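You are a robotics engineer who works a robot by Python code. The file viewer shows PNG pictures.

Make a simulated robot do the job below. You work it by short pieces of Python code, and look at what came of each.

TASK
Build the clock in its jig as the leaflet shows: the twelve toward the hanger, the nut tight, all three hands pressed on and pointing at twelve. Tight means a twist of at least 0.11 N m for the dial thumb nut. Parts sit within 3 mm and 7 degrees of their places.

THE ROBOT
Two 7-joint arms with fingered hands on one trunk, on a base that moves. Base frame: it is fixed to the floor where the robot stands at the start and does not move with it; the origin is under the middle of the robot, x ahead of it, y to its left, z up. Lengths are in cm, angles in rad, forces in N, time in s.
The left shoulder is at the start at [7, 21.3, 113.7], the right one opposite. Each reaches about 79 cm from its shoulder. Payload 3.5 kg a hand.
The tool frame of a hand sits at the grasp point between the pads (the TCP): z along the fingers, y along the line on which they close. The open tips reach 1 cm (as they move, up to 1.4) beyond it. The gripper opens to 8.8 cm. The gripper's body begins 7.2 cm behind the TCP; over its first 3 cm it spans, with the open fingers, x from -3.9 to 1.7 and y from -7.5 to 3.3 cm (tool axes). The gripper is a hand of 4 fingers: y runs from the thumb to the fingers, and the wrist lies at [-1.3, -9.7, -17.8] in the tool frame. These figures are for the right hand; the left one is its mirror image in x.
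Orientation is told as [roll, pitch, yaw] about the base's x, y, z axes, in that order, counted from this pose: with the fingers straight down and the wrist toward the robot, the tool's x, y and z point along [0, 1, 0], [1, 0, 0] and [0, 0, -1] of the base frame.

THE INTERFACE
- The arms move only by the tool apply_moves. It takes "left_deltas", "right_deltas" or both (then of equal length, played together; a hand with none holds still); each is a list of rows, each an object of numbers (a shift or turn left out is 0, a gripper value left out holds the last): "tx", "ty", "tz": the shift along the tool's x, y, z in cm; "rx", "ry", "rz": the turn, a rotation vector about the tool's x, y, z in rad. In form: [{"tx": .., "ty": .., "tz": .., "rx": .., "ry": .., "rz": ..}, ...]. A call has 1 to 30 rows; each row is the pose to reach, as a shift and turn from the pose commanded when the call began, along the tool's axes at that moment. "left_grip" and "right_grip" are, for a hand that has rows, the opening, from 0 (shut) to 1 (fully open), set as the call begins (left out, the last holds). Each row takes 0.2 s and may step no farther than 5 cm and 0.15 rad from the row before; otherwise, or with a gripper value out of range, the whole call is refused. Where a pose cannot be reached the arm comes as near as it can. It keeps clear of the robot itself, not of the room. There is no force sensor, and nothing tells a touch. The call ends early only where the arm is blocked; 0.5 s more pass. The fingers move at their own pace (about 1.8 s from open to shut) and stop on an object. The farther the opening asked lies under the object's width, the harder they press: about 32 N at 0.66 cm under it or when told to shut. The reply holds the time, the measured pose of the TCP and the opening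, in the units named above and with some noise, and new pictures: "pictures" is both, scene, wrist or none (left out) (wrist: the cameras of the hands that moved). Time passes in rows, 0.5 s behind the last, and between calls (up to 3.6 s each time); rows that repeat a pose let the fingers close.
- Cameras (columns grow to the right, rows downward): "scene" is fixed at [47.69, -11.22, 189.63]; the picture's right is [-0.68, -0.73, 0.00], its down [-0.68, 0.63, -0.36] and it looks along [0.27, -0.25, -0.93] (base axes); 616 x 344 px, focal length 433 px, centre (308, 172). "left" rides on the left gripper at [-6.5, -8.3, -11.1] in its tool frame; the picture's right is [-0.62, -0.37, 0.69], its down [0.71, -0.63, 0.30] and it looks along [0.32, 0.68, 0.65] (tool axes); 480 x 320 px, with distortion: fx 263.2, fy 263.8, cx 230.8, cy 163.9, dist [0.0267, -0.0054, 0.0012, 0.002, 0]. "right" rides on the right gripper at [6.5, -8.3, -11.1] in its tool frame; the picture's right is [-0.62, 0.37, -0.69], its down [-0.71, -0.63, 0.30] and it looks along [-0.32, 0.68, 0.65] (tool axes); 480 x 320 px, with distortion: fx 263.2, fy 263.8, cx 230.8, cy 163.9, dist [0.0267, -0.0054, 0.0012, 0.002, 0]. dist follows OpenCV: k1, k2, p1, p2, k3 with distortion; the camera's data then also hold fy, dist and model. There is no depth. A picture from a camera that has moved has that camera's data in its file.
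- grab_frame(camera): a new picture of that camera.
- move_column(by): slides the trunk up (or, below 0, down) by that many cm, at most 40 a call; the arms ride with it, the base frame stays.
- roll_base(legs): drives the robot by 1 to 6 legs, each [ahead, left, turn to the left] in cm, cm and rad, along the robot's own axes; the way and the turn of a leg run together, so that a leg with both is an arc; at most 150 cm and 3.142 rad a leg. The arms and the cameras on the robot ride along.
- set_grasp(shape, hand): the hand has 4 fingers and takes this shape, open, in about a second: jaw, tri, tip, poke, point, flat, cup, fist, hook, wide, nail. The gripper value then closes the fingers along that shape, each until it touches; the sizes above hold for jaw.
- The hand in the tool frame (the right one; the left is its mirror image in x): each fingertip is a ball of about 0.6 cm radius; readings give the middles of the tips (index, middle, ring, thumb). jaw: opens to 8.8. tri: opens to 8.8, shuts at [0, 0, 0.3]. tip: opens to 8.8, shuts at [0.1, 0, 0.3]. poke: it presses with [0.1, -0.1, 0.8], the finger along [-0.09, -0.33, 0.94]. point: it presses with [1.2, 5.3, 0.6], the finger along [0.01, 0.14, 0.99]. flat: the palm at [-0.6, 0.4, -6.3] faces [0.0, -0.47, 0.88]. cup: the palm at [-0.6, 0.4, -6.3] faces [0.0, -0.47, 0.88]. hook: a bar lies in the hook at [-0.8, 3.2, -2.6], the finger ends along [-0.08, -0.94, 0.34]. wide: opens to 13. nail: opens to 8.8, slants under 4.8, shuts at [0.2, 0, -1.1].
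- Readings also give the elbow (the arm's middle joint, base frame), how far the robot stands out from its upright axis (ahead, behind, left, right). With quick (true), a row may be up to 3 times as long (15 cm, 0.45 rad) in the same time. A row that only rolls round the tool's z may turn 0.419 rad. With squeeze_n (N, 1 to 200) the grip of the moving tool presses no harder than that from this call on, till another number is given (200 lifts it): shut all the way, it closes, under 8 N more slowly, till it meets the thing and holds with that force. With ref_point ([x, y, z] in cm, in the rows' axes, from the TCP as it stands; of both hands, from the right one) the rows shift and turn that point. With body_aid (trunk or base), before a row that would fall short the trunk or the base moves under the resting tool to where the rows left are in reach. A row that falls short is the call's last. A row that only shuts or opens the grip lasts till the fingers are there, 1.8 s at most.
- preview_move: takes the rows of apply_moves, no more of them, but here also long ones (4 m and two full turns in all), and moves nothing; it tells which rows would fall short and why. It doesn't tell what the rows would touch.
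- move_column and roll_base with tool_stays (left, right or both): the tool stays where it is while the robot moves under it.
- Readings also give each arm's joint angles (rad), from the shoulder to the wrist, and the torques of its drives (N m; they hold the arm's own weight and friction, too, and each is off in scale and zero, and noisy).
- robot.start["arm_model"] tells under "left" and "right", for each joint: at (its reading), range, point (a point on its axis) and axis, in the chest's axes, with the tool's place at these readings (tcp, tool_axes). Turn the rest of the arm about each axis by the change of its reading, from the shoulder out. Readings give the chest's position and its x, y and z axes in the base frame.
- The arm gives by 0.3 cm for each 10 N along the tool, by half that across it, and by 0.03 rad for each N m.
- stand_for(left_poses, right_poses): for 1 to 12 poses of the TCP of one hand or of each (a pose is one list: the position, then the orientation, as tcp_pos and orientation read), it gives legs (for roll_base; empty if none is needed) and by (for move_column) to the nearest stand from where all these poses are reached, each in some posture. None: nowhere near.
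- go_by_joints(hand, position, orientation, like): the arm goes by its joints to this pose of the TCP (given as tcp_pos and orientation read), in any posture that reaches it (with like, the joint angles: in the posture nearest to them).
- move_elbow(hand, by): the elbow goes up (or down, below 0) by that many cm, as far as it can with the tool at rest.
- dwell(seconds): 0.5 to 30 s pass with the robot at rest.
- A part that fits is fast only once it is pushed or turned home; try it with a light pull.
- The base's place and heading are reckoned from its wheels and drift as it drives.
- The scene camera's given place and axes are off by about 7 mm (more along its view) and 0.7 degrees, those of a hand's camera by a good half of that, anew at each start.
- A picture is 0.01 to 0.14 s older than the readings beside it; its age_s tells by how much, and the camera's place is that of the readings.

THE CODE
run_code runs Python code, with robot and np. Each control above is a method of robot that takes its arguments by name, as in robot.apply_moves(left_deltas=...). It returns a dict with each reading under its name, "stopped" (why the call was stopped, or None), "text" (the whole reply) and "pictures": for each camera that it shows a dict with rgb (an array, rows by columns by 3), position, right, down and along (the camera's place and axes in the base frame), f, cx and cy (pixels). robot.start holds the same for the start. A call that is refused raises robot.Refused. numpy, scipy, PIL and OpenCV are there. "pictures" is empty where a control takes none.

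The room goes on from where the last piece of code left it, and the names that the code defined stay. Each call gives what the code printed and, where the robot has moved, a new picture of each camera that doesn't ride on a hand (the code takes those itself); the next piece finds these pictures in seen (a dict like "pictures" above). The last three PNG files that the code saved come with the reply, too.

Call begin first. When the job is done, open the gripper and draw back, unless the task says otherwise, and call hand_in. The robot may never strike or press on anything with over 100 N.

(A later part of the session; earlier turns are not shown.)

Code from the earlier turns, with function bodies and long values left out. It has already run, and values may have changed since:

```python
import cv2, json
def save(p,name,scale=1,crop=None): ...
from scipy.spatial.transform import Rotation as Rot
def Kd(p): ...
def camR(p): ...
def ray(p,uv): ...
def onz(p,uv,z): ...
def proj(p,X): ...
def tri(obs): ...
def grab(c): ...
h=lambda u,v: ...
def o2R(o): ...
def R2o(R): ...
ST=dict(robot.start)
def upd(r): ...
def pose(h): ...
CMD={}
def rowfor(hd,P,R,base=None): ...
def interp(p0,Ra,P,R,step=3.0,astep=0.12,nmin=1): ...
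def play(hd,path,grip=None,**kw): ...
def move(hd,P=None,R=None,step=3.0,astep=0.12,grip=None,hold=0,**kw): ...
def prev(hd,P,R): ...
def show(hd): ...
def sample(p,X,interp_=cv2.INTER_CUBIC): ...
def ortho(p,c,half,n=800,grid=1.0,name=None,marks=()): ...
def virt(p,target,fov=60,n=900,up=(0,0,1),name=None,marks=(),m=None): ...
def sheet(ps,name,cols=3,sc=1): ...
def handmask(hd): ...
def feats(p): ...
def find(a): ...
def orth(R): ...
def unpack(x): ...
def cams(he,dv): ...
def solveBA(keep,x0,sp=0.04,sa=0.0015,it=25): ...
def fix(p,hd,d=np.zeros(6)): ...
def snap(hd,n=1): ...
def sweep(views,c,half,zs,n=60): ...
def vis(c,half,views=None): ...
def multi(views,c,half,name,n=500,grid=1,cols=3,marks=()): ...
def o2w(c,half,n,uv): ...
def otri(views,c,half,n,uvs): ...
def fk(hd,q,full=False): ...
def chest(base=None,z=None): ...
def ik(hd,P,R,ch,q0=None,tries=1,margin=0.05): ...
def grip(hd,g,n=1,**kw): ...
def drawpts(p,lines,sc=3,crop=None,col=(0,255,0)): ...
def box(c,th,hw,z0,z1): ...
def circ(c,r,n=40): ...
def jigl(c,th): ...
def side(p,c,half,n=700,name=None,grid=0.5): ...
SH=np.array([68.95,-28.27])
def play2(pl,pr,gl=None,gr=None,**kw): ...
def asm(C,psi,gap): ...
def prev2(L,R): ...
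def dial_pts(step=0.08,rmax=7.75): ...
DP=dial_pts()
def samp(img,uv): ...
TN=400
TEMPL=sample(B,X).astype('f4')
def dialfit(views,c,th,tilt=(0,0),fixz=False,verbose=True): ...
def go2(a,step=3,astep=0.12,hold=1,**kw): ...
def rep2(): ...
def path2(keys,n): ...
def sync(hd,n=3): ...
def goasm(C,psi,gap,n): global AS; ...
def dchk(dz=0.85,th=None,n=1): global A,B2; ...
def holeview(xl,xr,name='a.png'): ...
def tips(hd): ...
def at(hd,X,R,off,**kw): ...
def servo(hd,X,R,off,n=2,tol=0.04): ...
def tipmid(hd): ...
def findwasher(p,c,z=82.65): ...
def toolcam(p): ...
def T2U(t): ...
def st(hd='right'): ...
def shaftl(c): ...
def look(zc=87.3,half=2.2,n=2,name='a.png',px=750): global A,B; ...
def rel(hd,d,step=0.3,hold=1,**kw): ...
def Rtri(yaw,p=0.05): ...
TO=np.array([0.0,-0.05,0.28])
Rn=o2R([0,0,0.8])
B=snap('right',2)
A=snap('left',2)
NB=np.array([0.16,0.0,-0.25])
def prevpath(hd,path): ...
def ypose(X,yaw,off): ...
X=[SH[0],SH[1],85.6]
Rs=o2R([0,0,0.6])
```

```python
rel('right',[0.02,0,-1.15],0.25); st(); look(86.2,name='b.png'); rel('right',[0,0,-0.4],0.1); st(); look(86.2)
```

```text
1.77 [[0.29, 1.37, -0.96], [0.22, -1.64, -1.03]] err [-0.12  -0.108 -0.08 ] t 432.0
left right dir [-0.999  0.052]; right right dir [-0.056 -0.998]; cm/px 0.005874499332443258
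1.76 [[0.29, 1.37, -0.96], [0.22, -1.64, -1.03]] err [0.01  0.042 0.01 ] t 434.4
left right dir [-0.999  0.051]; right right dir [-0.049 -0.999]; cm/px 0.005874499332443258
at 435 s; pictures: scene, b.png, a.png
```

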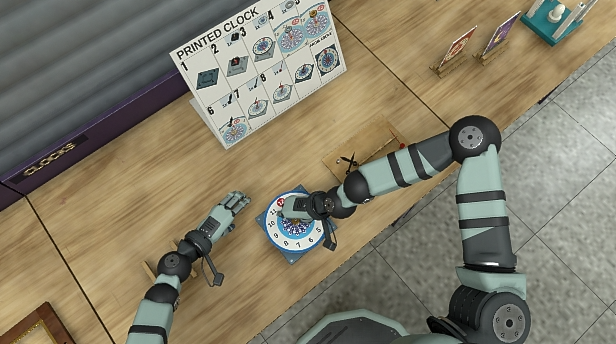

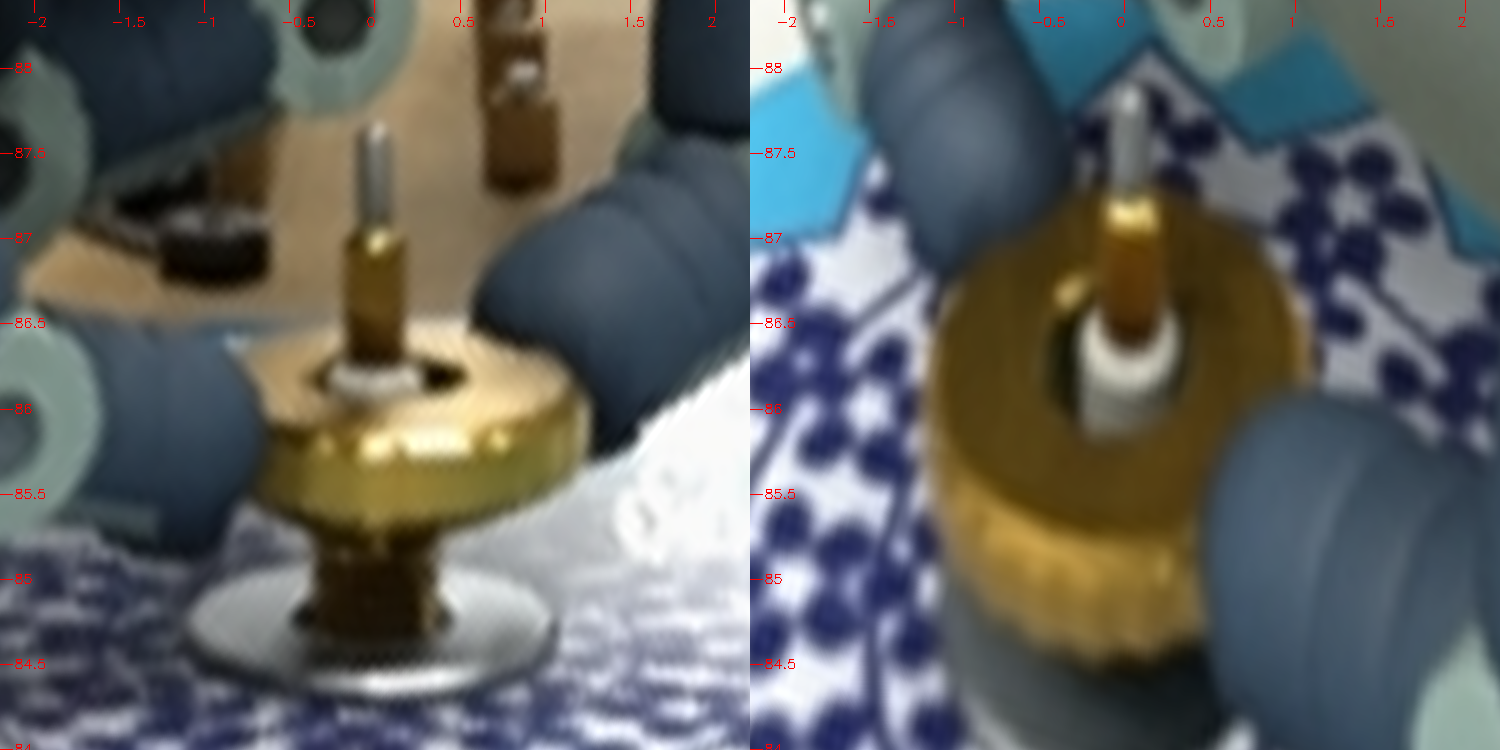

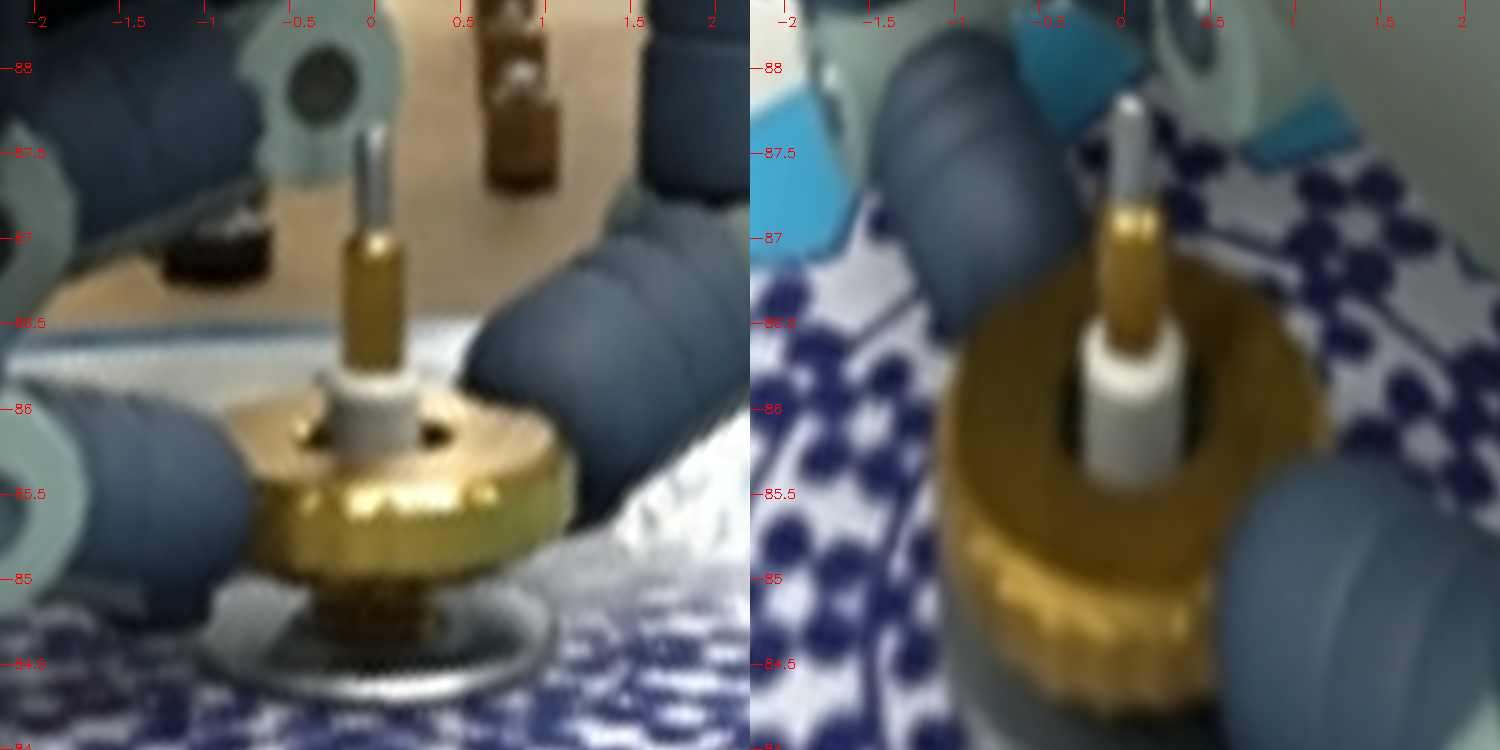

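```python
def mpt(hd,off,n=1):
    ps=[]
    for i in range(n):
        if i: upd(robot.dwell(seconds=0.5))
        p,R=pose(hd); ps.append(p+R@off)
    return np.mean(ps,0)
PV=CMD['right'][0]+CMD['right'][1]@NB; PM=mpt('right',NB,3); print(PV,PM)
yaw=0.6
for k in range(4):
    path=[ypose(PV-[0,0,0.05+0.015*(yaw0:=0.6-(yaw-0.075*i))],yaw-0.075*i,NB) for i in range(1,5)]; yaw-=0.3
    play('right',path); print(round(yaw,2),mpt('right',NB)-PM,ST['right_opening'],ST['right_joint torques'][4:])
look(86.2); st()
```

```text
[ 69.04 -28.31  85.15] [ 69.05  -28.268  85.15 ]
0.3 [-0.058 -0.069 -0.   ] 1.76 [-0.48, 0.23, 0.1]
0.0 [ 0.049 -0.192 -0.07 ] 1.8 [-0.44, 0.35, 0.11]
-0.3 [ 0.047 -0.15  -0.08 ] 1.81 [-0.01, 0.4, 0.12]
-0.6 [-0.078  0.01  -0.02 ] 1.78 [0.65, 0.35, 0.11]
left right dir [-0.999  0.053]; right right dir [-0.952 -0.307]; cm/px 0.005874499332443258
1.78 [[0.2, 1.45, -1.11], [0.12, -1.71, -1.08]] err [-0.06   0.062  0.018] t 442.3
at 442 s; pictures: scene, a.png
```

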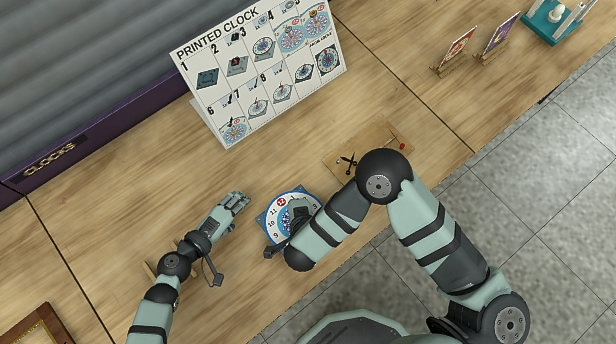

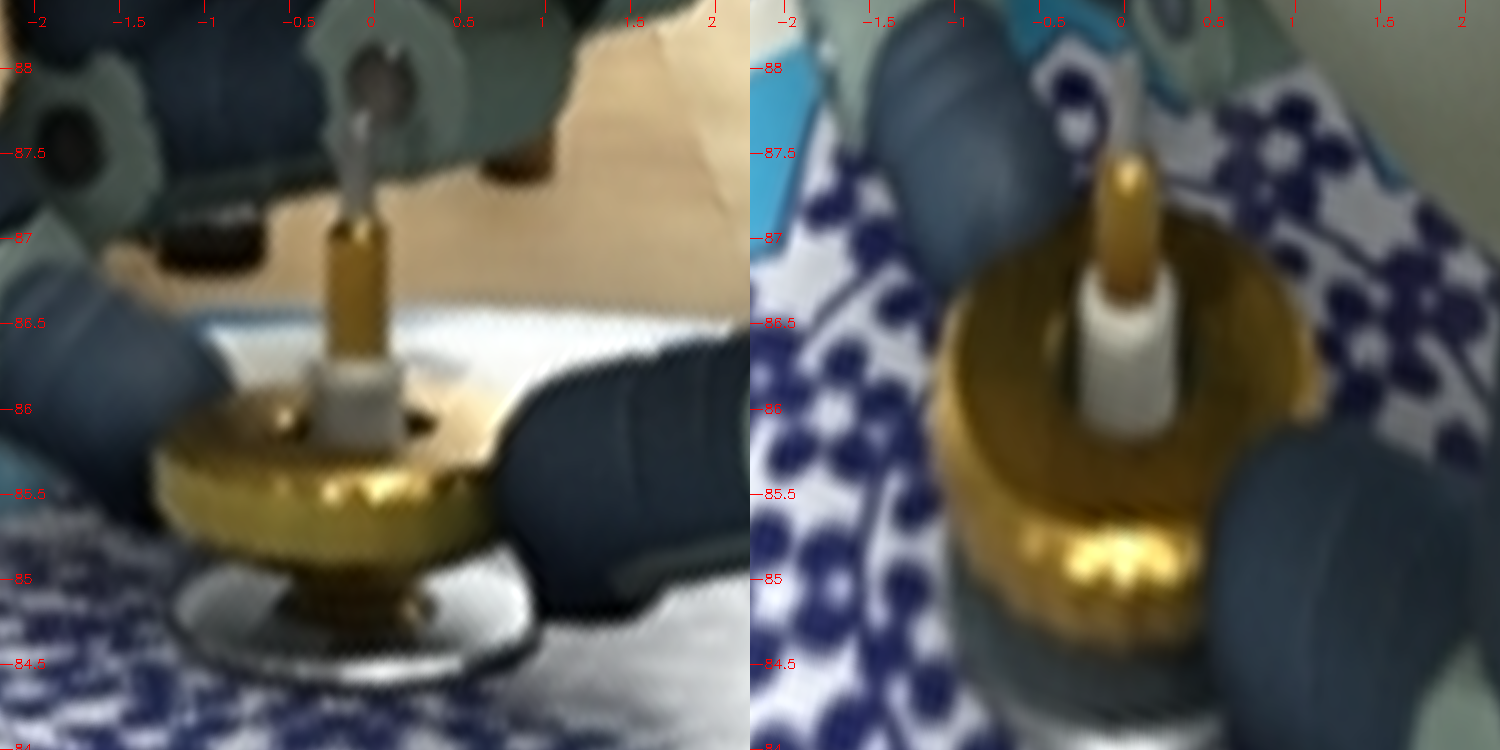

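```python
grip('right',0.38,3); rel('right',-CMD['right'][1][:,0]*0.15+[0,0,0.5],0.4,hold=0); rel('right',[0,0,6],1.5)
upd(robot.set_grasp(shape='tri',hand='right')); grip('right',0.40,5)
move('right',*ypose([SH[0],SH[1],92],0.6,TO)); look(86.2); st()
print(dialfit([B],[SH[0],SH[1],84.8],-0.087,verbose=False))
```

```text
left right dir [-0.999  0.053]; right right dir [-0.073 -0.997]; cm/px 0.005874499332443258
3.45 [[0.71, 2.43, 0.43], [0.01, -2.43, 0.32]] err [ 0.069 -0.118 -0.05 ] t 452.7
[ 69.051 -28.239  84.858   0.006   0.002  -0.091]
at 453 s; pictures: scene, a.png
```

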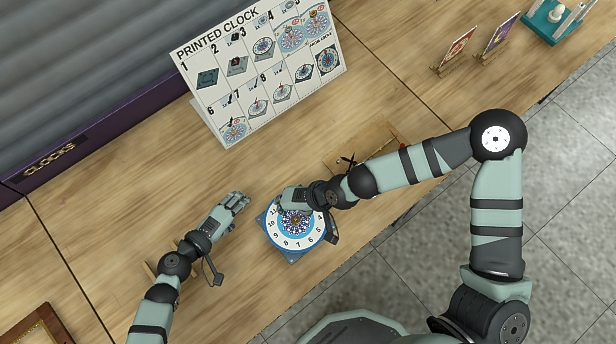

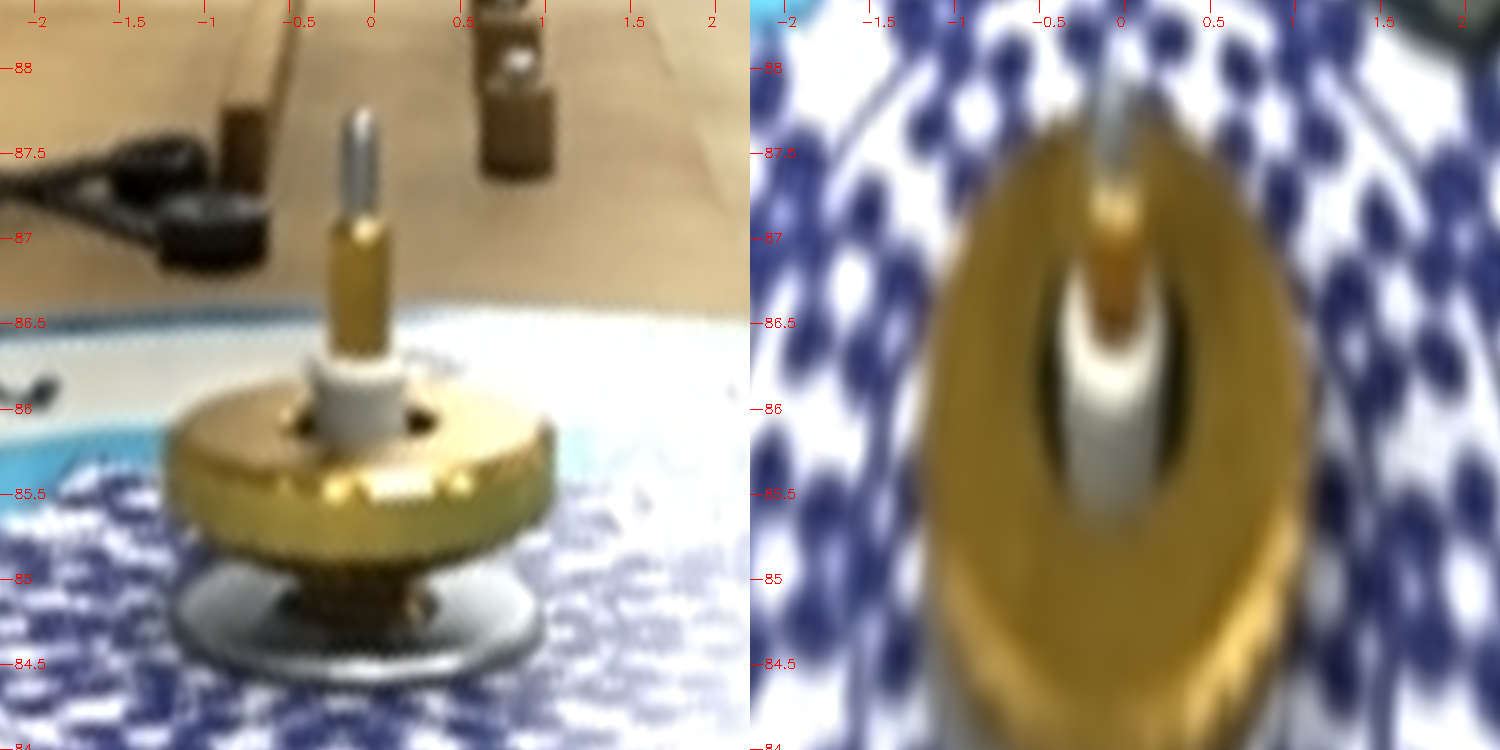

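```python
TO=np.array([0.0,0.1,0.3]); AX=np.array([69.04,-28.28]); ZTIP=85.8
def arc(y0,y1,z,corr=None,da=0.1):
    n=int(np.ceil(abs(y1-y0)/da)); out=[]
    for y in np.linspace(y0,y1,n+1)[1:]:
        c=np.zeros(3) if corr is None else np.array([np.interp(y,corr[0],corr[1][:,k]) for k in range(3)])
        out.append(ypose(np.r_[AX,z]+c,y,TO))
    return out
play('right',arc(0.6,1.7,90,da=0.12)); move('right',*ypose(np.r_[AX,ZTIP],1.7,TO),step=1,hold=1); print(mpt('right',TO)-np.r_[AX,ZTIP])
# dry run with open fingers
ys=np.linspace(1.7,-0.7,7); E=[mpt('right',TO,2)-np.r_[AX,ZTIP]]
for a,b in zip(ys[:-1],ys[1:]):
    play('right',arc(a,b,ZTIP)); E.append(mpt('right',TO,2)-np.r_[AX,ZTIP])
E=np.array(E); print(E); show('right'); look(86.2)
```

```text
[-0.064  0.15   0.   ]
[[-0.063  0.155  0.015]
 [-0.03  -0.035  0.009]
 [ 0.006 -0.026  0.01 ]
 [ 0.027 -0.037 -0.02 ]
 [-0.001 -0.065  0.03 ]
 [ 0.096 -0.09  -0.02 ]
 [ 0.08   0.106 -0.005]]
right [69.04, -28.11, 86.09] [-0.005, 0.004, -0.693] open 3.45 q [2.087, -0.023, 0.808, 1.967, 1.211, 0.164, 0.934] elb [55.5, -35.31, 126.17] t 467.6
left right dir [-0.998  0.055]; right right dir [-0.982 -0.188]; cm/px 0.005874499332443258
at 469 s; pictures: scene, a.png
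```

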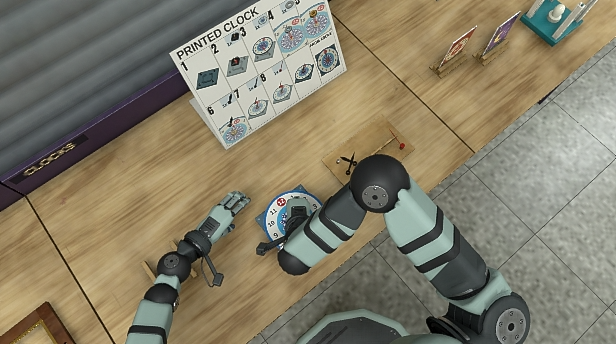

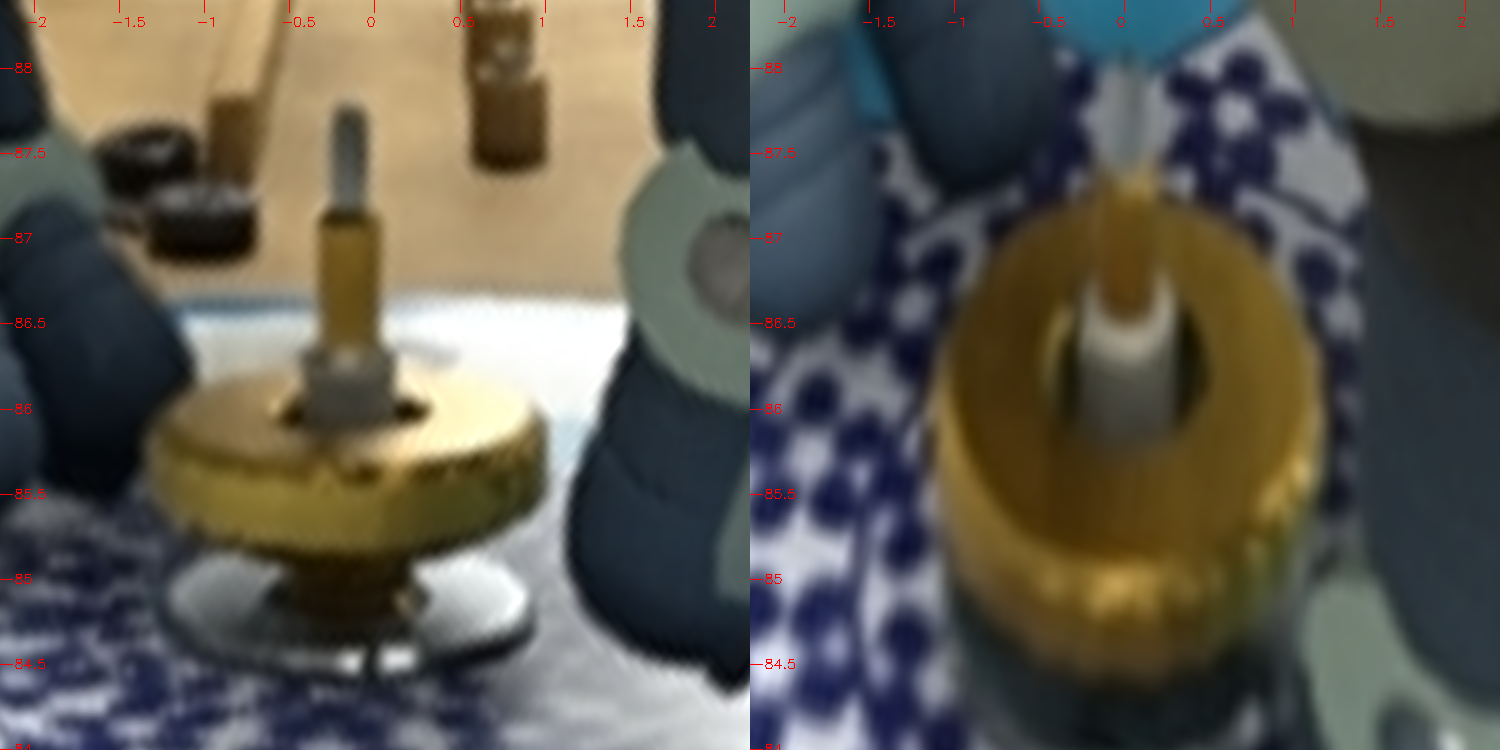

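```python
NSTROKE=0
def stroke(F=6,y0=1.7,y1=-0.7,z=None,verbose=True,da=0.1):
    global NSTROKE
    z=z or ZTIP; yc=R2o(CMD['right'][1])[2]
    play('right',arc(yc,y0,z,da=0.14)+[ypose(np.r_[AX,z],y0,TO)])
    grip('right',0,2,squeeze_n=F); o0=ST['right_opening']; f0=np.array(ST['right_fingertips'])[[0,1,3]]
    play('right',arc(y0,y1,z,da=da)); o1=ST['right_opening']; tq=ST['right_joint torques']; e=mpt('right',TO)-np.r_[AX,z]
    f1=np.array(ST['right_fingertips'])[[0,1,3]]
    grip('right',0.40,1); NSTROKE+=1
    if verbose: print(NSTROKE,'open',o0,o1,'err',e,'tq',tq[4:],'tips',f1[:,1],f1[:,0])
HIST=[]
def nutview():
    global A,B
    A=snap('left',2);B=snap('right'); im=side(A,[AX[0],AX[1],86.2],1.9,400); HIST.append(im)
    x=dialfit([B],[AX[0],AX[1],84.8],-0.087,verbose=False); print('   dial',x); return im
ims=[nutview()]
for i in range(3):
    stroke(); ims.append(nutview())
sheet(ims,'a.png',4)
```

```text
dial [ 70.431 -27.567  82.023   0.806  -0.612   0.108]
1 open 1.5 1.48 err [ 0.066 -0.006  0.03 ] tq [0.53, 0.21, 0.09] tips [ 1.26  1.34 -1.68] [ 0.74 -0.76  0.06]
   dial [ 71.194 -27.888  80.8     0.811  -0.93    0.105]
2 open 1.45 1.48 err [ 0.018 -0.064 -0.04 ] tq [0.41, 0.27, 0.02] tips [ 1.27  1.26 -1.6 ] [ 0.66 -0.73 -0.01]
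   dial [ 70.556 -27.512  81.924   0.817  -0.614   0.102]
3 open 1.74 1.81 err [-0.093  0.085  0.01 ] tq [0.57, 0.12, 0.09] tips [ 1.41  1.45 -1.6 ] [ 0.79 -0.78 -0.03]
   dial [ 70.351 -27.346  81.792   0.788  -0.586   0.047]
at 510 s; pictures: scene, a.png
```

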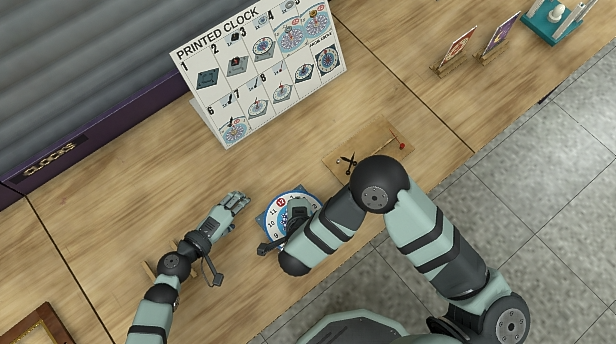

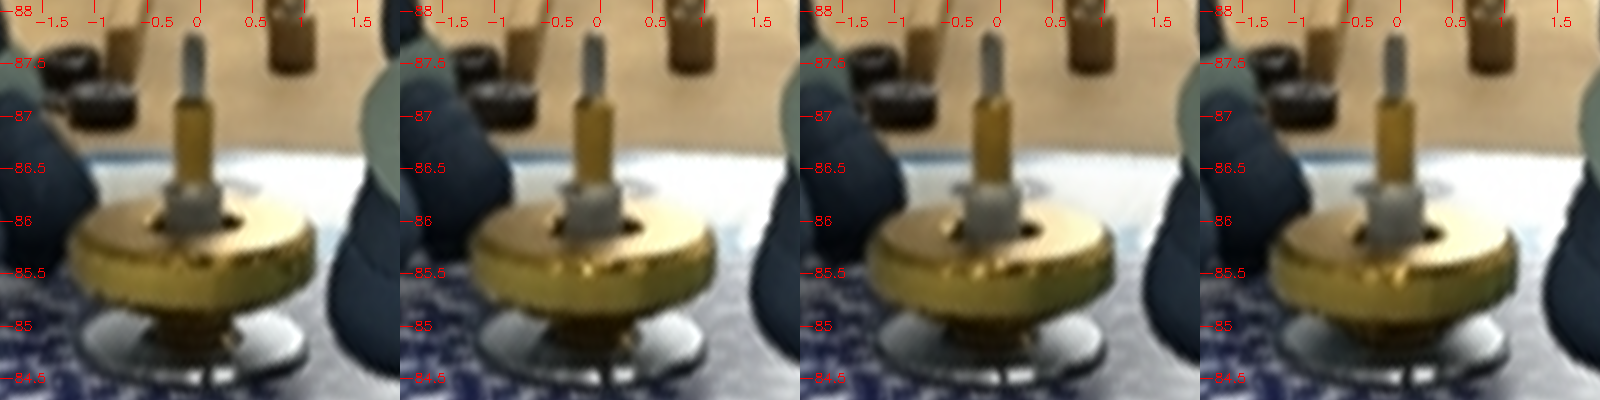

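```python
DPall=DP.copy(); DP=DPall[np.hypot(DPall[:,0],DPall[:,1])>1.6]
def dialangle(p,th0=-0.07,c=None,z=84.8):
    c=AX if c is None else c
    best=[]
    P=DP[::7]; t=samp(cv2.GaussianBlur(TEMPL,(0,0),1.5),(P[:,:2]+8.5)/17*(TN-1)); img=p['rgb'].astype('f4')
    def cost(x):
        uv=proj(p,P@Rot.from_euler('z',x[2]).as_matrix().T+[x[0],x[1],z]); H,W=img.shape[:2]; ok=(uv[:,0]>1)&(uv[:,0]<W-2)&(uv[:,1]>1)&(uv[:,1]<H-2)
        s=samp(img,uv[ok]); g=np.median(s.sum(1)/t[ok].sum(1)); g=max(g,0.6); return np.mean(np.minimum(np.abs(s-g*t[ok]).mean(1),50))
    from scipy.optimize import minimize
    for th in th0+np.array([-.08,0,.08]):
        x0=np.r_[c,th]; r=minimize(cost,x0,method='Nelder-Mead',options=dict(initial_simplex=x0+np.vstack([np.zeros(3),np.diag([.15,.15,.04])]),xatol=2e-3,fatol=1e-2)); best.append((r.fun,r.x))
    return min(best,key=lambda a:a[0])
print(dialangle(B))
play('right',arc(-0.7,0.6,88.5,da=0.13)); B=snap('right',2); print(dialangle(B)); ortho(B,np.r_[AX,84.8],9,800,1,'a.png');
```

```text
(np.float64(30.275508880615234), array([ 69.034, -28.239,  -0.071]))
(np.float64(24.15378761291504), array([ 68.942, -28.287,  -0.075]))
at 513 s; pictures: scene, a.png
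```

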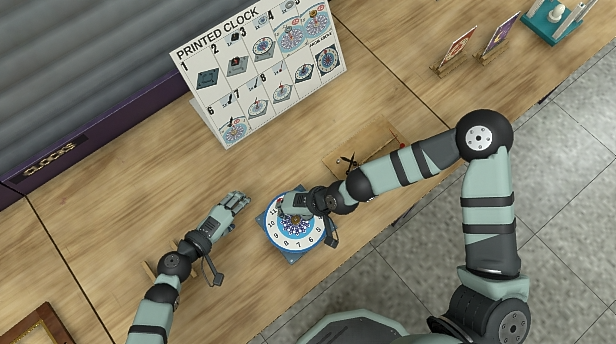

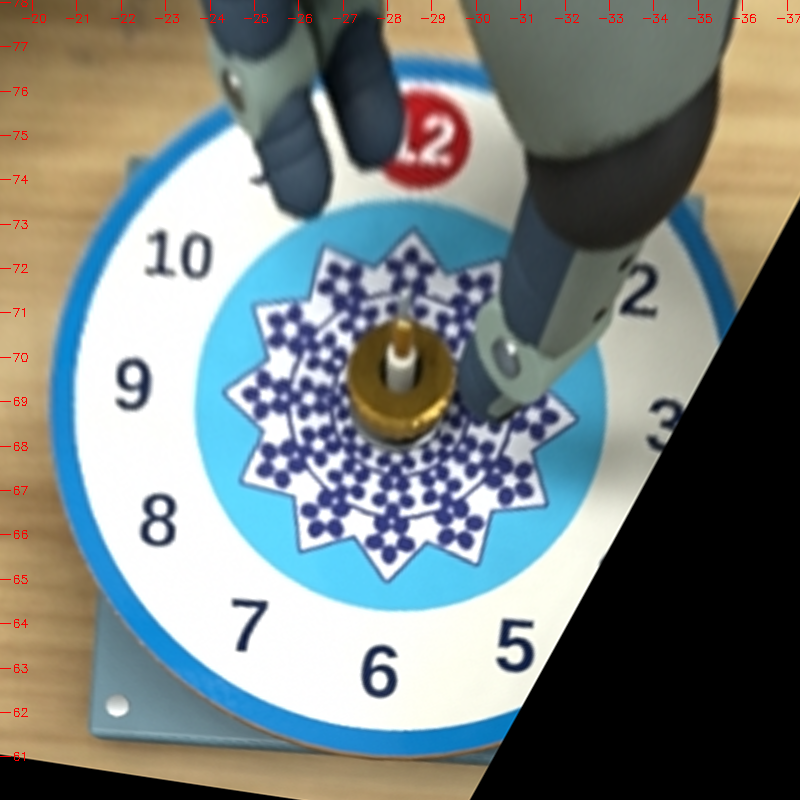

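```python
def stroke(F=6,y0=1.7,y1=-0.7,z=None,da=0.1):
    global NSTROKE
    z=z or ZTIP; yc=R2o(CMD['right'][1])[2]
    play('right',[ypose(np.r_[AX,z+0.5],yc,TO)]+arc(yc,y0,z+0.5,da=0.14)+[ypose(np.r_[AX,z],y0,TO)]*2)
    grip('right',0,2,squeeze_n=F); o0=ST['right_opening']
    play('right',arc(y0,y1,z,da=da)); o1=ST['right_opening']; tq=ST['right_joint torques']; e=mpt('right',TO)-np.r_[AX,z]
    f1=np.array(ST['right_fingertips'])[[0,1,3]]
    grip('right',0.40,1); NSTROKE+=1
    print(NSTROKE,'open',o0,o1,'err',e,'tq',tq[4:],'tips',f1[:,1],f1[:,0])
def nutview():
    global A,B
    A=snap('left',2);B=snap('right'); im=side(A,[AX[0],AX[1],86.2],1.9,400); HIST.append(im)
    x=dialangle(B); print('   dial',x[1],round(x[0])); return im,x[1][2]
move('right',*ypose(np.r_[AX,ZTIP+0.5],0.6,TO),step=1)
ims=[HIST[-1]]
for i in range(7):
    stroke(); im,th=nutview(); ims.append(im)
    if abs(th+0.0655)>0.06: print('dial moved'); break
sheet(ims,'a.png',4)
```

```text
4 open 1.66 1.59 err [ 0.007  0.065 -0.1  ] tq [0.7, 0.15, 0.07] tips [ 1.19  1.34 -1.56] [ 0.86 -0.79 -0.07]
   dial [ 68.808 -28.466  -0.075] 31
5 open 1.6 1.5 err [-0.064 -0.105 -0.05 ] tq [0.24, 0.35, 0.03] tips [ 1.36  1.41 -1.55] [ 0.69 -0.7   0.06]
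   dial [ 68.968 -28.406  -0.051] 31
6 open 1.58 1.43 err [-0.014 -0.065 -0.03 ] tq [0.7, 0.41, 0.02] tips [ 1.4   1.39 -1.61] [ 0.81 -0.65  0.  ]
   dial [ 69.067 -28.347  -0.067] 33
7 open 1.6 1.64 err [-0.033  0.025 -0.12 ] tq [0.63, 0.23, 0.11] tips [ 1.48  1.46 -1.48] [ 0.84 -0.7   0.03]
   dial [ 68.966 -28.357  -0.055] 34
8 open 1.72 1.53 err [ 0.047  0.065 -0.15 ] tq [0.7, 0.13, 0.06] tips [ 1.36  1.38 -1.55] [ 0.79 -0.81  0.03]
   dial [ 69.02  -28.281  -0.049] 34
9 open 1.7 1.54 err [-0.124 -0.007 -0.009] tq [0.17, 0.5, 0.17] tips [ 1.61  1.35 -1.46] [ 0.66 -0.78 -0.02]
   dial [ 69.129 -28.246  -0.027] 33
10 open 1.71 1.48 err [ 0.018 -0.116  0.201] tq [0.08, 0.05, 0.06] tips [ 1.13  1.35 -1.54] [ 0.72 -0.66 -0.11]
   dial [ 68.903 -28.422  -0.024] 33
at 609 s; pictures: scene, a.png
```

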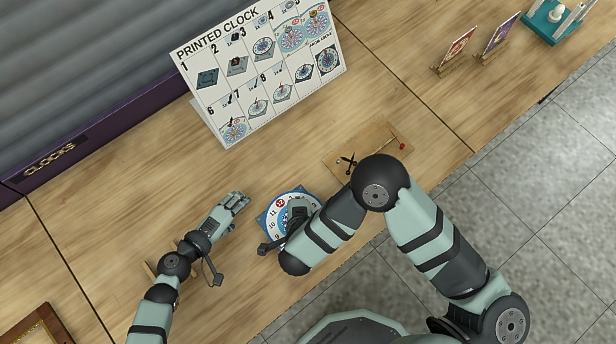

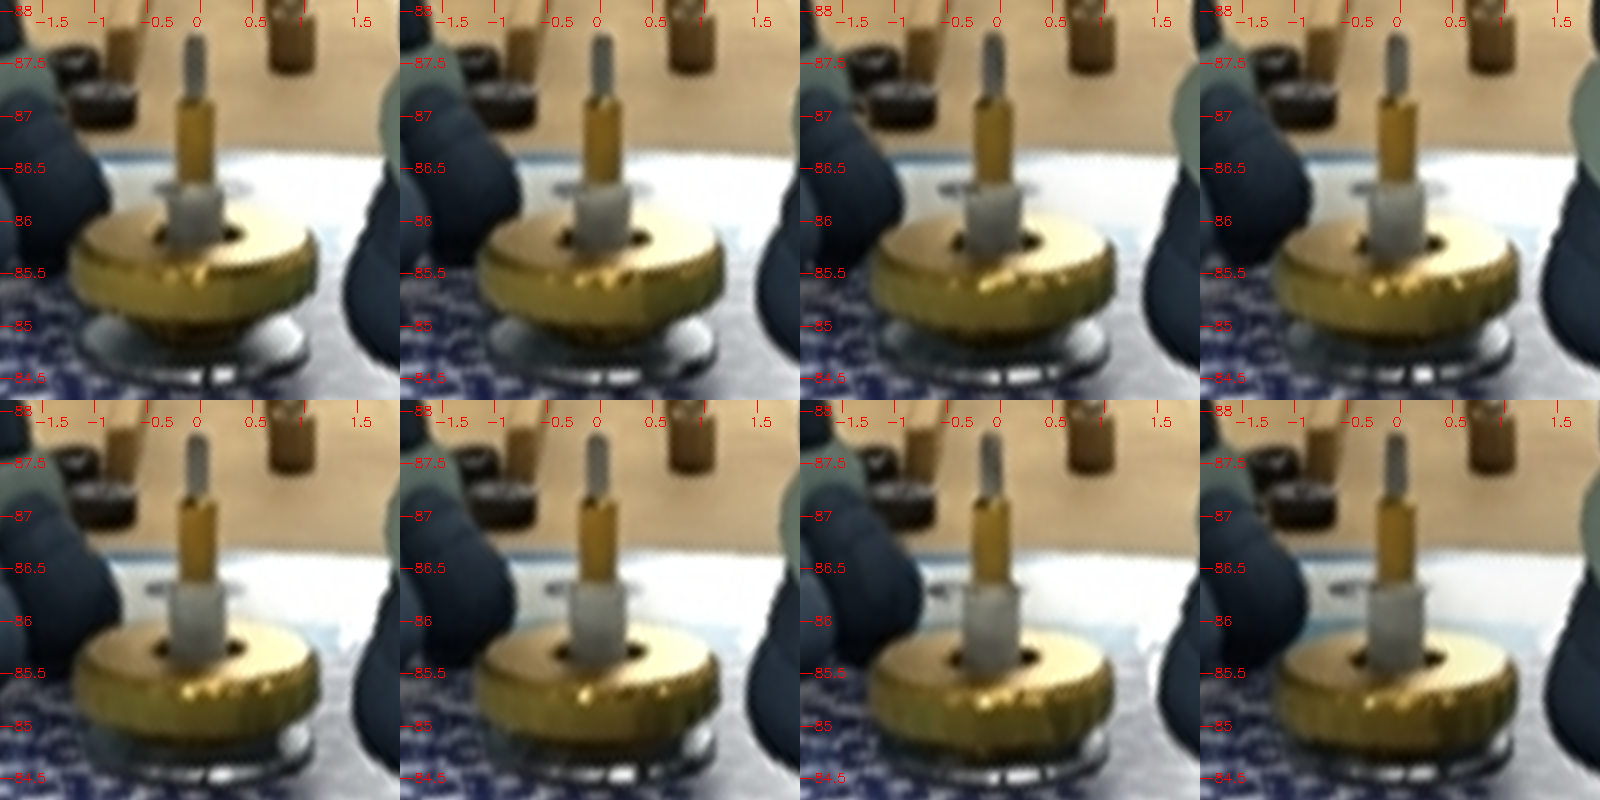

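```python
def wrenchJ(hd='right',off=TO):
    q=ST[hd+'_joint angles']; p,r,pts,ax=fk(hd,q,True); x=p+r@off
    return np.c_[np.cross(ax,(x-pts)/100),ax]   # 7x6: tau = J @ [F;M] that the hand exerts
REC=[]
def rec(tag,yaw,n=2):
    t=[ST['right_joint torques']];tp=[ST['right_fingertips']]
    for i in range(n-1): upd(robot.dwell(seconds=0.5)); t.append(ST['right_joint torques']);tp.append(ST['right_fingertips'])
    d=dict(tag=tag,yaw=yaw,tq=np.mean(t,0),tqs=np.array(t),J=wrenchJ(),q=np.array(ST['right_joint angles']),tips=np.mean(tp,0),open=ST['right_opening'],pos=mpt('right',TO),my=R2o(pose('right')[1])[2]); REC.append(d); return d
def stroke2(F,tag,y0=1.7,y1=-0.7,z=None,n=8,close=True,nr=3):
    global NSTROKE
    z=z or ZTIP; yc=R2o(CMD['right'][1])[2]
    play('right',[ypose(np.r_[AX,z+0.5],yc,TO)]+arc(yc,y0,z+0.5,da=0.14)+[ypose(np.r_[AX,z],y0,TO)]*2)
    if close: grip('right',0,2,squeeze_n=F)
    ys=np.linspace(y0,y1,n+1); out=[]
    for a,b in zip(ys[:-1],ys[1:]):
        play('right',arc(a,b,z,da=0.076)); out.append(rec(tag,b,nr))
    if close: grip('right',0.40,1); NSTROKE+=1
    return out
ZTIP=85.76
ims=[HIST[-1]]
for k in range(2):
    o=stroke2(6,'free'); im,th=nutview(); ims.append(im)
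    for d in o: print(round(d['yaw'],2),d['tq'],d['open'],d['pos']-np.r_[AX,ZTIP],d['tips'][[0,1,3],0])
print(o[-1]['tqs'])
sheet(ims,'a.png',3,1.3)
```

```text
dial [ 68.933 -28.442  -0.026] 33
1.4 [14.06  -0.237  2.88  -2.563 -0.07   0.167 -0.003] 1.49 [0.047 0.037 0.039] [ 0.79  -0.83  -0.027]
1.1 [13.127 -0.48   3.223 -1.377 -0.097 -0.053  0.04 ] 1.72 [-0.074  0.009  0.02 ] [ 0.777 -0.75  -0.03 ]
0.8 [12.59  -0.673  2.783 -1.29   0.173  0.15   0.007] 1.75 [-0.081 -0.017  0.03 ] [ 0.77 -0.72 -0.03]
0.5 [10.123 -0.383  1.41  -0.753  0.79  -0.05  -0.103] 1.5 [-0.04  -0.011  0.271] [ 0.67  -0.813  0.11 ]
0.2 [10.703  0.263  0.997 -0.877  0.97  -0.127 -0.083] 1.46 [0.07  0.081 0.301] [ 0.81 -0.81  0.05]
-0.1 [10.267  1.097  1.01  -0.143  0.77  -0.56  -0.07 ] 1.46 [0.083 0.051 0.311] [ 0.81 -0.81 -0.09]
-0.4 [10.33   1.817  1.437 -0.54   0.347 -0.54  -0.04 ] 1.45 [0.074 0.071 0.311] [ 0.817 -0.81  -0.17 ]
-0.7 [10.177  2.223  1.68  -0.33   0.177 -0.673 -0.033] 1.46 [ 0.089 -0.045  0.431] [ 0.71 -0.81 -0.17]
   dial [ 68.926 -28.248  -0.038] 32
1.4 [13.623 -0.627  2.737 -2.453 -0.11   0.25   0.007] 1.57 [-0.093 -0.004  0.079] [ 0.79 -0.83  0.01]
1.1 [12.34  -0.847  2.643 -2.237  0.183  0.433  0.   ] 1.62 [-0.116  0.029  0.05 ] [ 0.71  -0.66   0.137]
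0.8 [11.057 -0.767  2.35  -1.08   0.223  0.07  -0.013] 1.62 [ 0.04  -0.078  0.27 ] [ 0.71  -0.83   0.053]
0.5 [10.333 -0.727  2.18  -0.393  0.237 -0.18  -0.01 ] 1.4 [ 0.13  -0.112  0.301] [ 0.697 -0.717 -0.073]
0.2 [10.093 -0.227  1.893 -0.48   0.163 -0.33   0.007] 1.34 [ 0.15  -0.119  0.321] [ 0.69 -0.66 -0.3 ]
-0.1 [ 9.993  0.713  1.78  -0.057  0.17  -0.64   0.02 ] 1.3 [-0.058 -0.101  0.411] [ 0.64 -0.66 -0.3 ]
-0.4 [10.027  1.53   2.413 -0.42  -0.23  -0.46   0.033] 1.31 [-0.056 -0.12   0.381] [ 0.63 -0.66 -0.3 ]
-0.7 [ 9.837  1.957  2.39  -0.883 -0.46  -0.347  0.057] 1.3 [-0.051 -0.205  0.381] [ 0.72 -0.71 -0.4 ]
[[ 9.68  2.05  2.6  -0.94 -0.49 -0.33  0.06]
 [ 9.9   1.8   2.23 -0.84 -0.44 -0.35  0.05]
 [ 9.93  2.02  2.34 -0.87 -0.45 -0.36  0.06]]
at 661 s; pictures: scene, a.png
```

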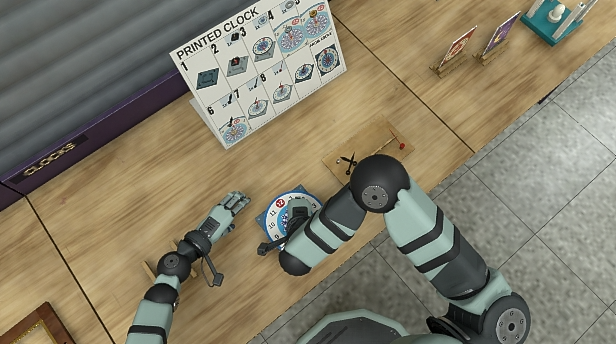

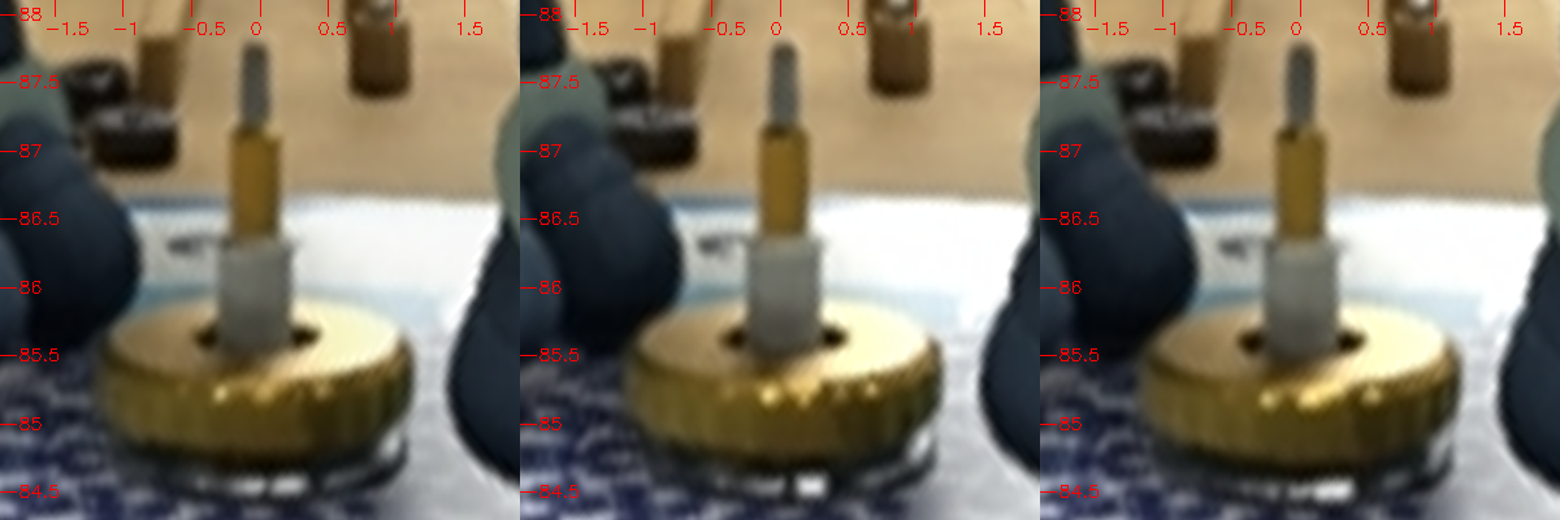

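```python
play('right',[ypose(np.r_[AX,87],-0.7,TO)]+arc(-0.7,0.6,89,da=0.13)); move('right',*ypose(np.r_[AX,92],0.6,TO))
upd(robot.set_grasp(shape='nail',hand='right')); grip('right',0.38,5)
TO=np.array([0.2,-0.05,-1.1]); ROLL=0.14
def ypose(X,yaw,off): R=o2R([ROLL,0,yaw]); return np.array(X)-R@off,R
ZTIP=85.72
move('right',*ypose(np.r_[AX,87],0.6,TO),step=1.2); move('right',*ypose(np.r_[AX,ZTIP],0.6,TO),step=0.3,hold=1); st(); print(tips('right'))
look(86.2,name='a.png')
```

```text
3.38 [[0.16, 2.33, -1.11], [0.14, -2.42, -1.17]] err [-0.226 -0.121 -0.023] t 670.8
[[ 70.795 -27.08   85.699]
 [ 69.317 -29.582  88.542]
 [ 69.913 -30.956  88.804]
 [ 66.901 -29.801  85.761]]
left right dir [-0.999  0.047]; right right dir [ 0.079 -0.997]; cm/px 0.005874499332443258
at 672 s; pictures: scene, a.png
```

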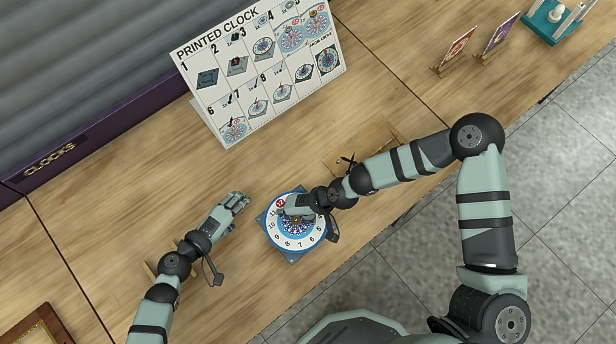

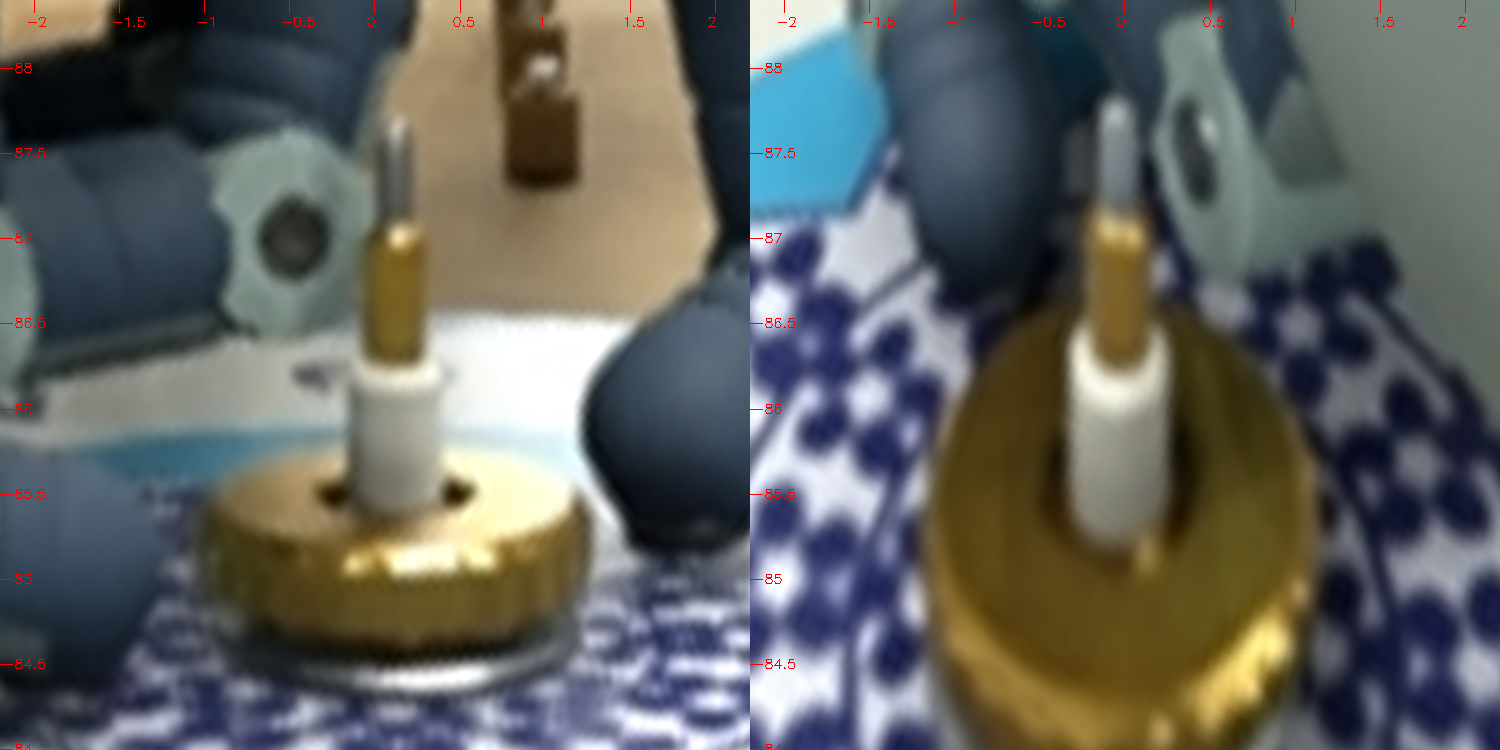

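```python
def stroke3(F,tag,y0=1.1,y1=-0.1,n=8,close=True,nr=3,pics=True):
    global NSTROKE
    z=ZTIP; yc=R2o(CMD['right'][1])[2]
    play('right',[ypose(np.r_[AX,z+0.3],yc,TO)]+arc(yc,y0+0.1,z+0.3,da=0.12)+arc(y0+0.1,y0,z,da=0.05)+[ypose(np.r_[AX,z],y0,TO)])
    if close: grip('right',0,3,squeeze_n=F)
    ys=np.linspace(y0,y1,n+1); out=[]
    for a,b in zip(np.r_[y0,ys[:-1]],ys):
        if a!=b: play('right',arc(a,b,z,da=0.051))
        d=rec(tag,b,nr); out.append(d)
        if pics: d['R']=fix(grab('right'),'right'); d['R']['tcp']=pose('right'); d['L']=fix(grab('left'),'left')
    if close: grip('right',0.38,1); NSTROKE+=1
    return out
BASE=[stroke3(0,'dry',close=False,pics=False) for k in range(2)]
print(np.array([d['tq'] for d in BASE[0]])-np.array([d['tq'] for d in BASE[1]]))
SIG=np.array([0.5,0.4,0.3,0.25,0.06,0.06,0.015])
def est(o):
    for i,d in enumerate(o):
        dt=d['tq']-np.mean([b[i]['tq'] for b in BASE],0); J=d['J']
        prior=np.array([20,20,20,0.05,0.05,1.0]); H=(J/SIG[:,None]).T@(J/SIG[:,None])+np.diag(1/prior**2); w=np.linalg.solve(H,(J/SIG[:,None]).T@(dt/SIG))
        d['w']=w; print('%.2f'%d['yaw'],'F',w[:3].round(1),'Mz %.3f +-%.3f'%(w[5],np.sqrt(np.linalg.inv(H)[5,5])),'dtq',dt[4:],'open',d['open'],'pos',(d['pos']-np.r_[AX,ZTIP]).round(2),'tipx',d['tips'][[0,3],0].round(2))
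def strip(o,name='a.png'):
    sheet([ortho(toolcam(d['R']),[0,0.2,0.9],1.7,330,0) for d in o],name,5)
o=stroke3(8,'t1'); est(o); strip(o); print(dialangle(o[-1]['R']))
```

```text
[[ 0.137 -0.007 -0.06  -0.29   0.    -0.077 -0.017]
 [-0.02   0.11   0.013 -0.01   0.013  0.023  0.003]
 [ 0.083  0.07  -0.003 -0.017  0.01   0.02   0.017]
 [-0.037  0.287 -0.087  0.277 -0.003  0.05  -0.01 ]
 [ 0.01  -0.083  0.02   0.013 -0.023 -0.017 -0.013]
 [-0.107  0.14  -0.017 -0.147 -0.003 -0.017  0.013]
 [ 0.333 -0.1   -0.133  0.13   0.     0.     0.007]
 [ 0.06   0.09  -0.107  0.13   0.027  0.033  0.007]
 [ 0.     0.117 -0.063 -0.023  0.01  -0.01   0.007]]
1.10 F [-0.7  0.2 -0.1] Mz 0.002 +-0.035 dtq [ 0.017 -0.145  0.018] open 1.98 pos [-0.08 -0.18 -0.16] tipx [0.21 0.25]
0.95 F [-0.3  0.7  0.5] Mz 0.010 +-0.035 dtq [-0.197 -0.118  0.022] open 1.99 pos [-0.04 -0.12 -0.08] tipx [0.17 0.1 ]
0.80 F [-0.1  2.  -0.6] Mz 0.007 +-0.036 dtq [-0.338 -0.173  0.045] open 2.01 pos [-0.06 -0.13 -0.08] tipx [0.17 0.1 ]
0.65 F [-0.5  0.1 -0.5] Mz -0.011 +-0.036 dtq [ 0.088 -0.098  0.012] open 2.0 pos [-0.13 -0.27 -0.21] tipx [0.21 0.19]
0.50 F [ 0.5  2.  -0.7] Mz 0.004 +-0.036 dtq [-0.398 -0.098  0.047] open 1.91 pos [-0.03 -0.26  0.03] tipx [0.15 0.2 ]
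0.35 F [0.3 2.7 0.4] Mz -0.029 +-0.036 dtq [-0.695 -0.102  0.107] open 1.85 pos [-0.12 -0.49 -0.02] tipx [0.19 0.13]
0.20 F [0.3 4.5 0.5] Mz -0.010 +-0.038 dtq [-1.163 -0.16   0.15 ] open 1.85 pos [-0.2  -0.43  0.03] tipx [0.19 0.04]
0.05 F [ 1.8  6.  -0.6] Mz -0.037 +-0.038 dtq [-1.487  0.033  0.213] open 1.77 pos [-0.26 -0.5  -0.09] tipx [0.19 0.03]
-0.10 F [ 1.7  4.2 -0.1] Mz -0.034 +-0.039 dtq [-1.038  0.245  0.163] open 1.77 pos [-0.19 -0.34 -0.07] tipx [0.19 0.17]
(np.float64(30.462326049804688), array([ 69.096, -28.286,  -0.018]))
at 735 s; pictures: scene, a.png
```

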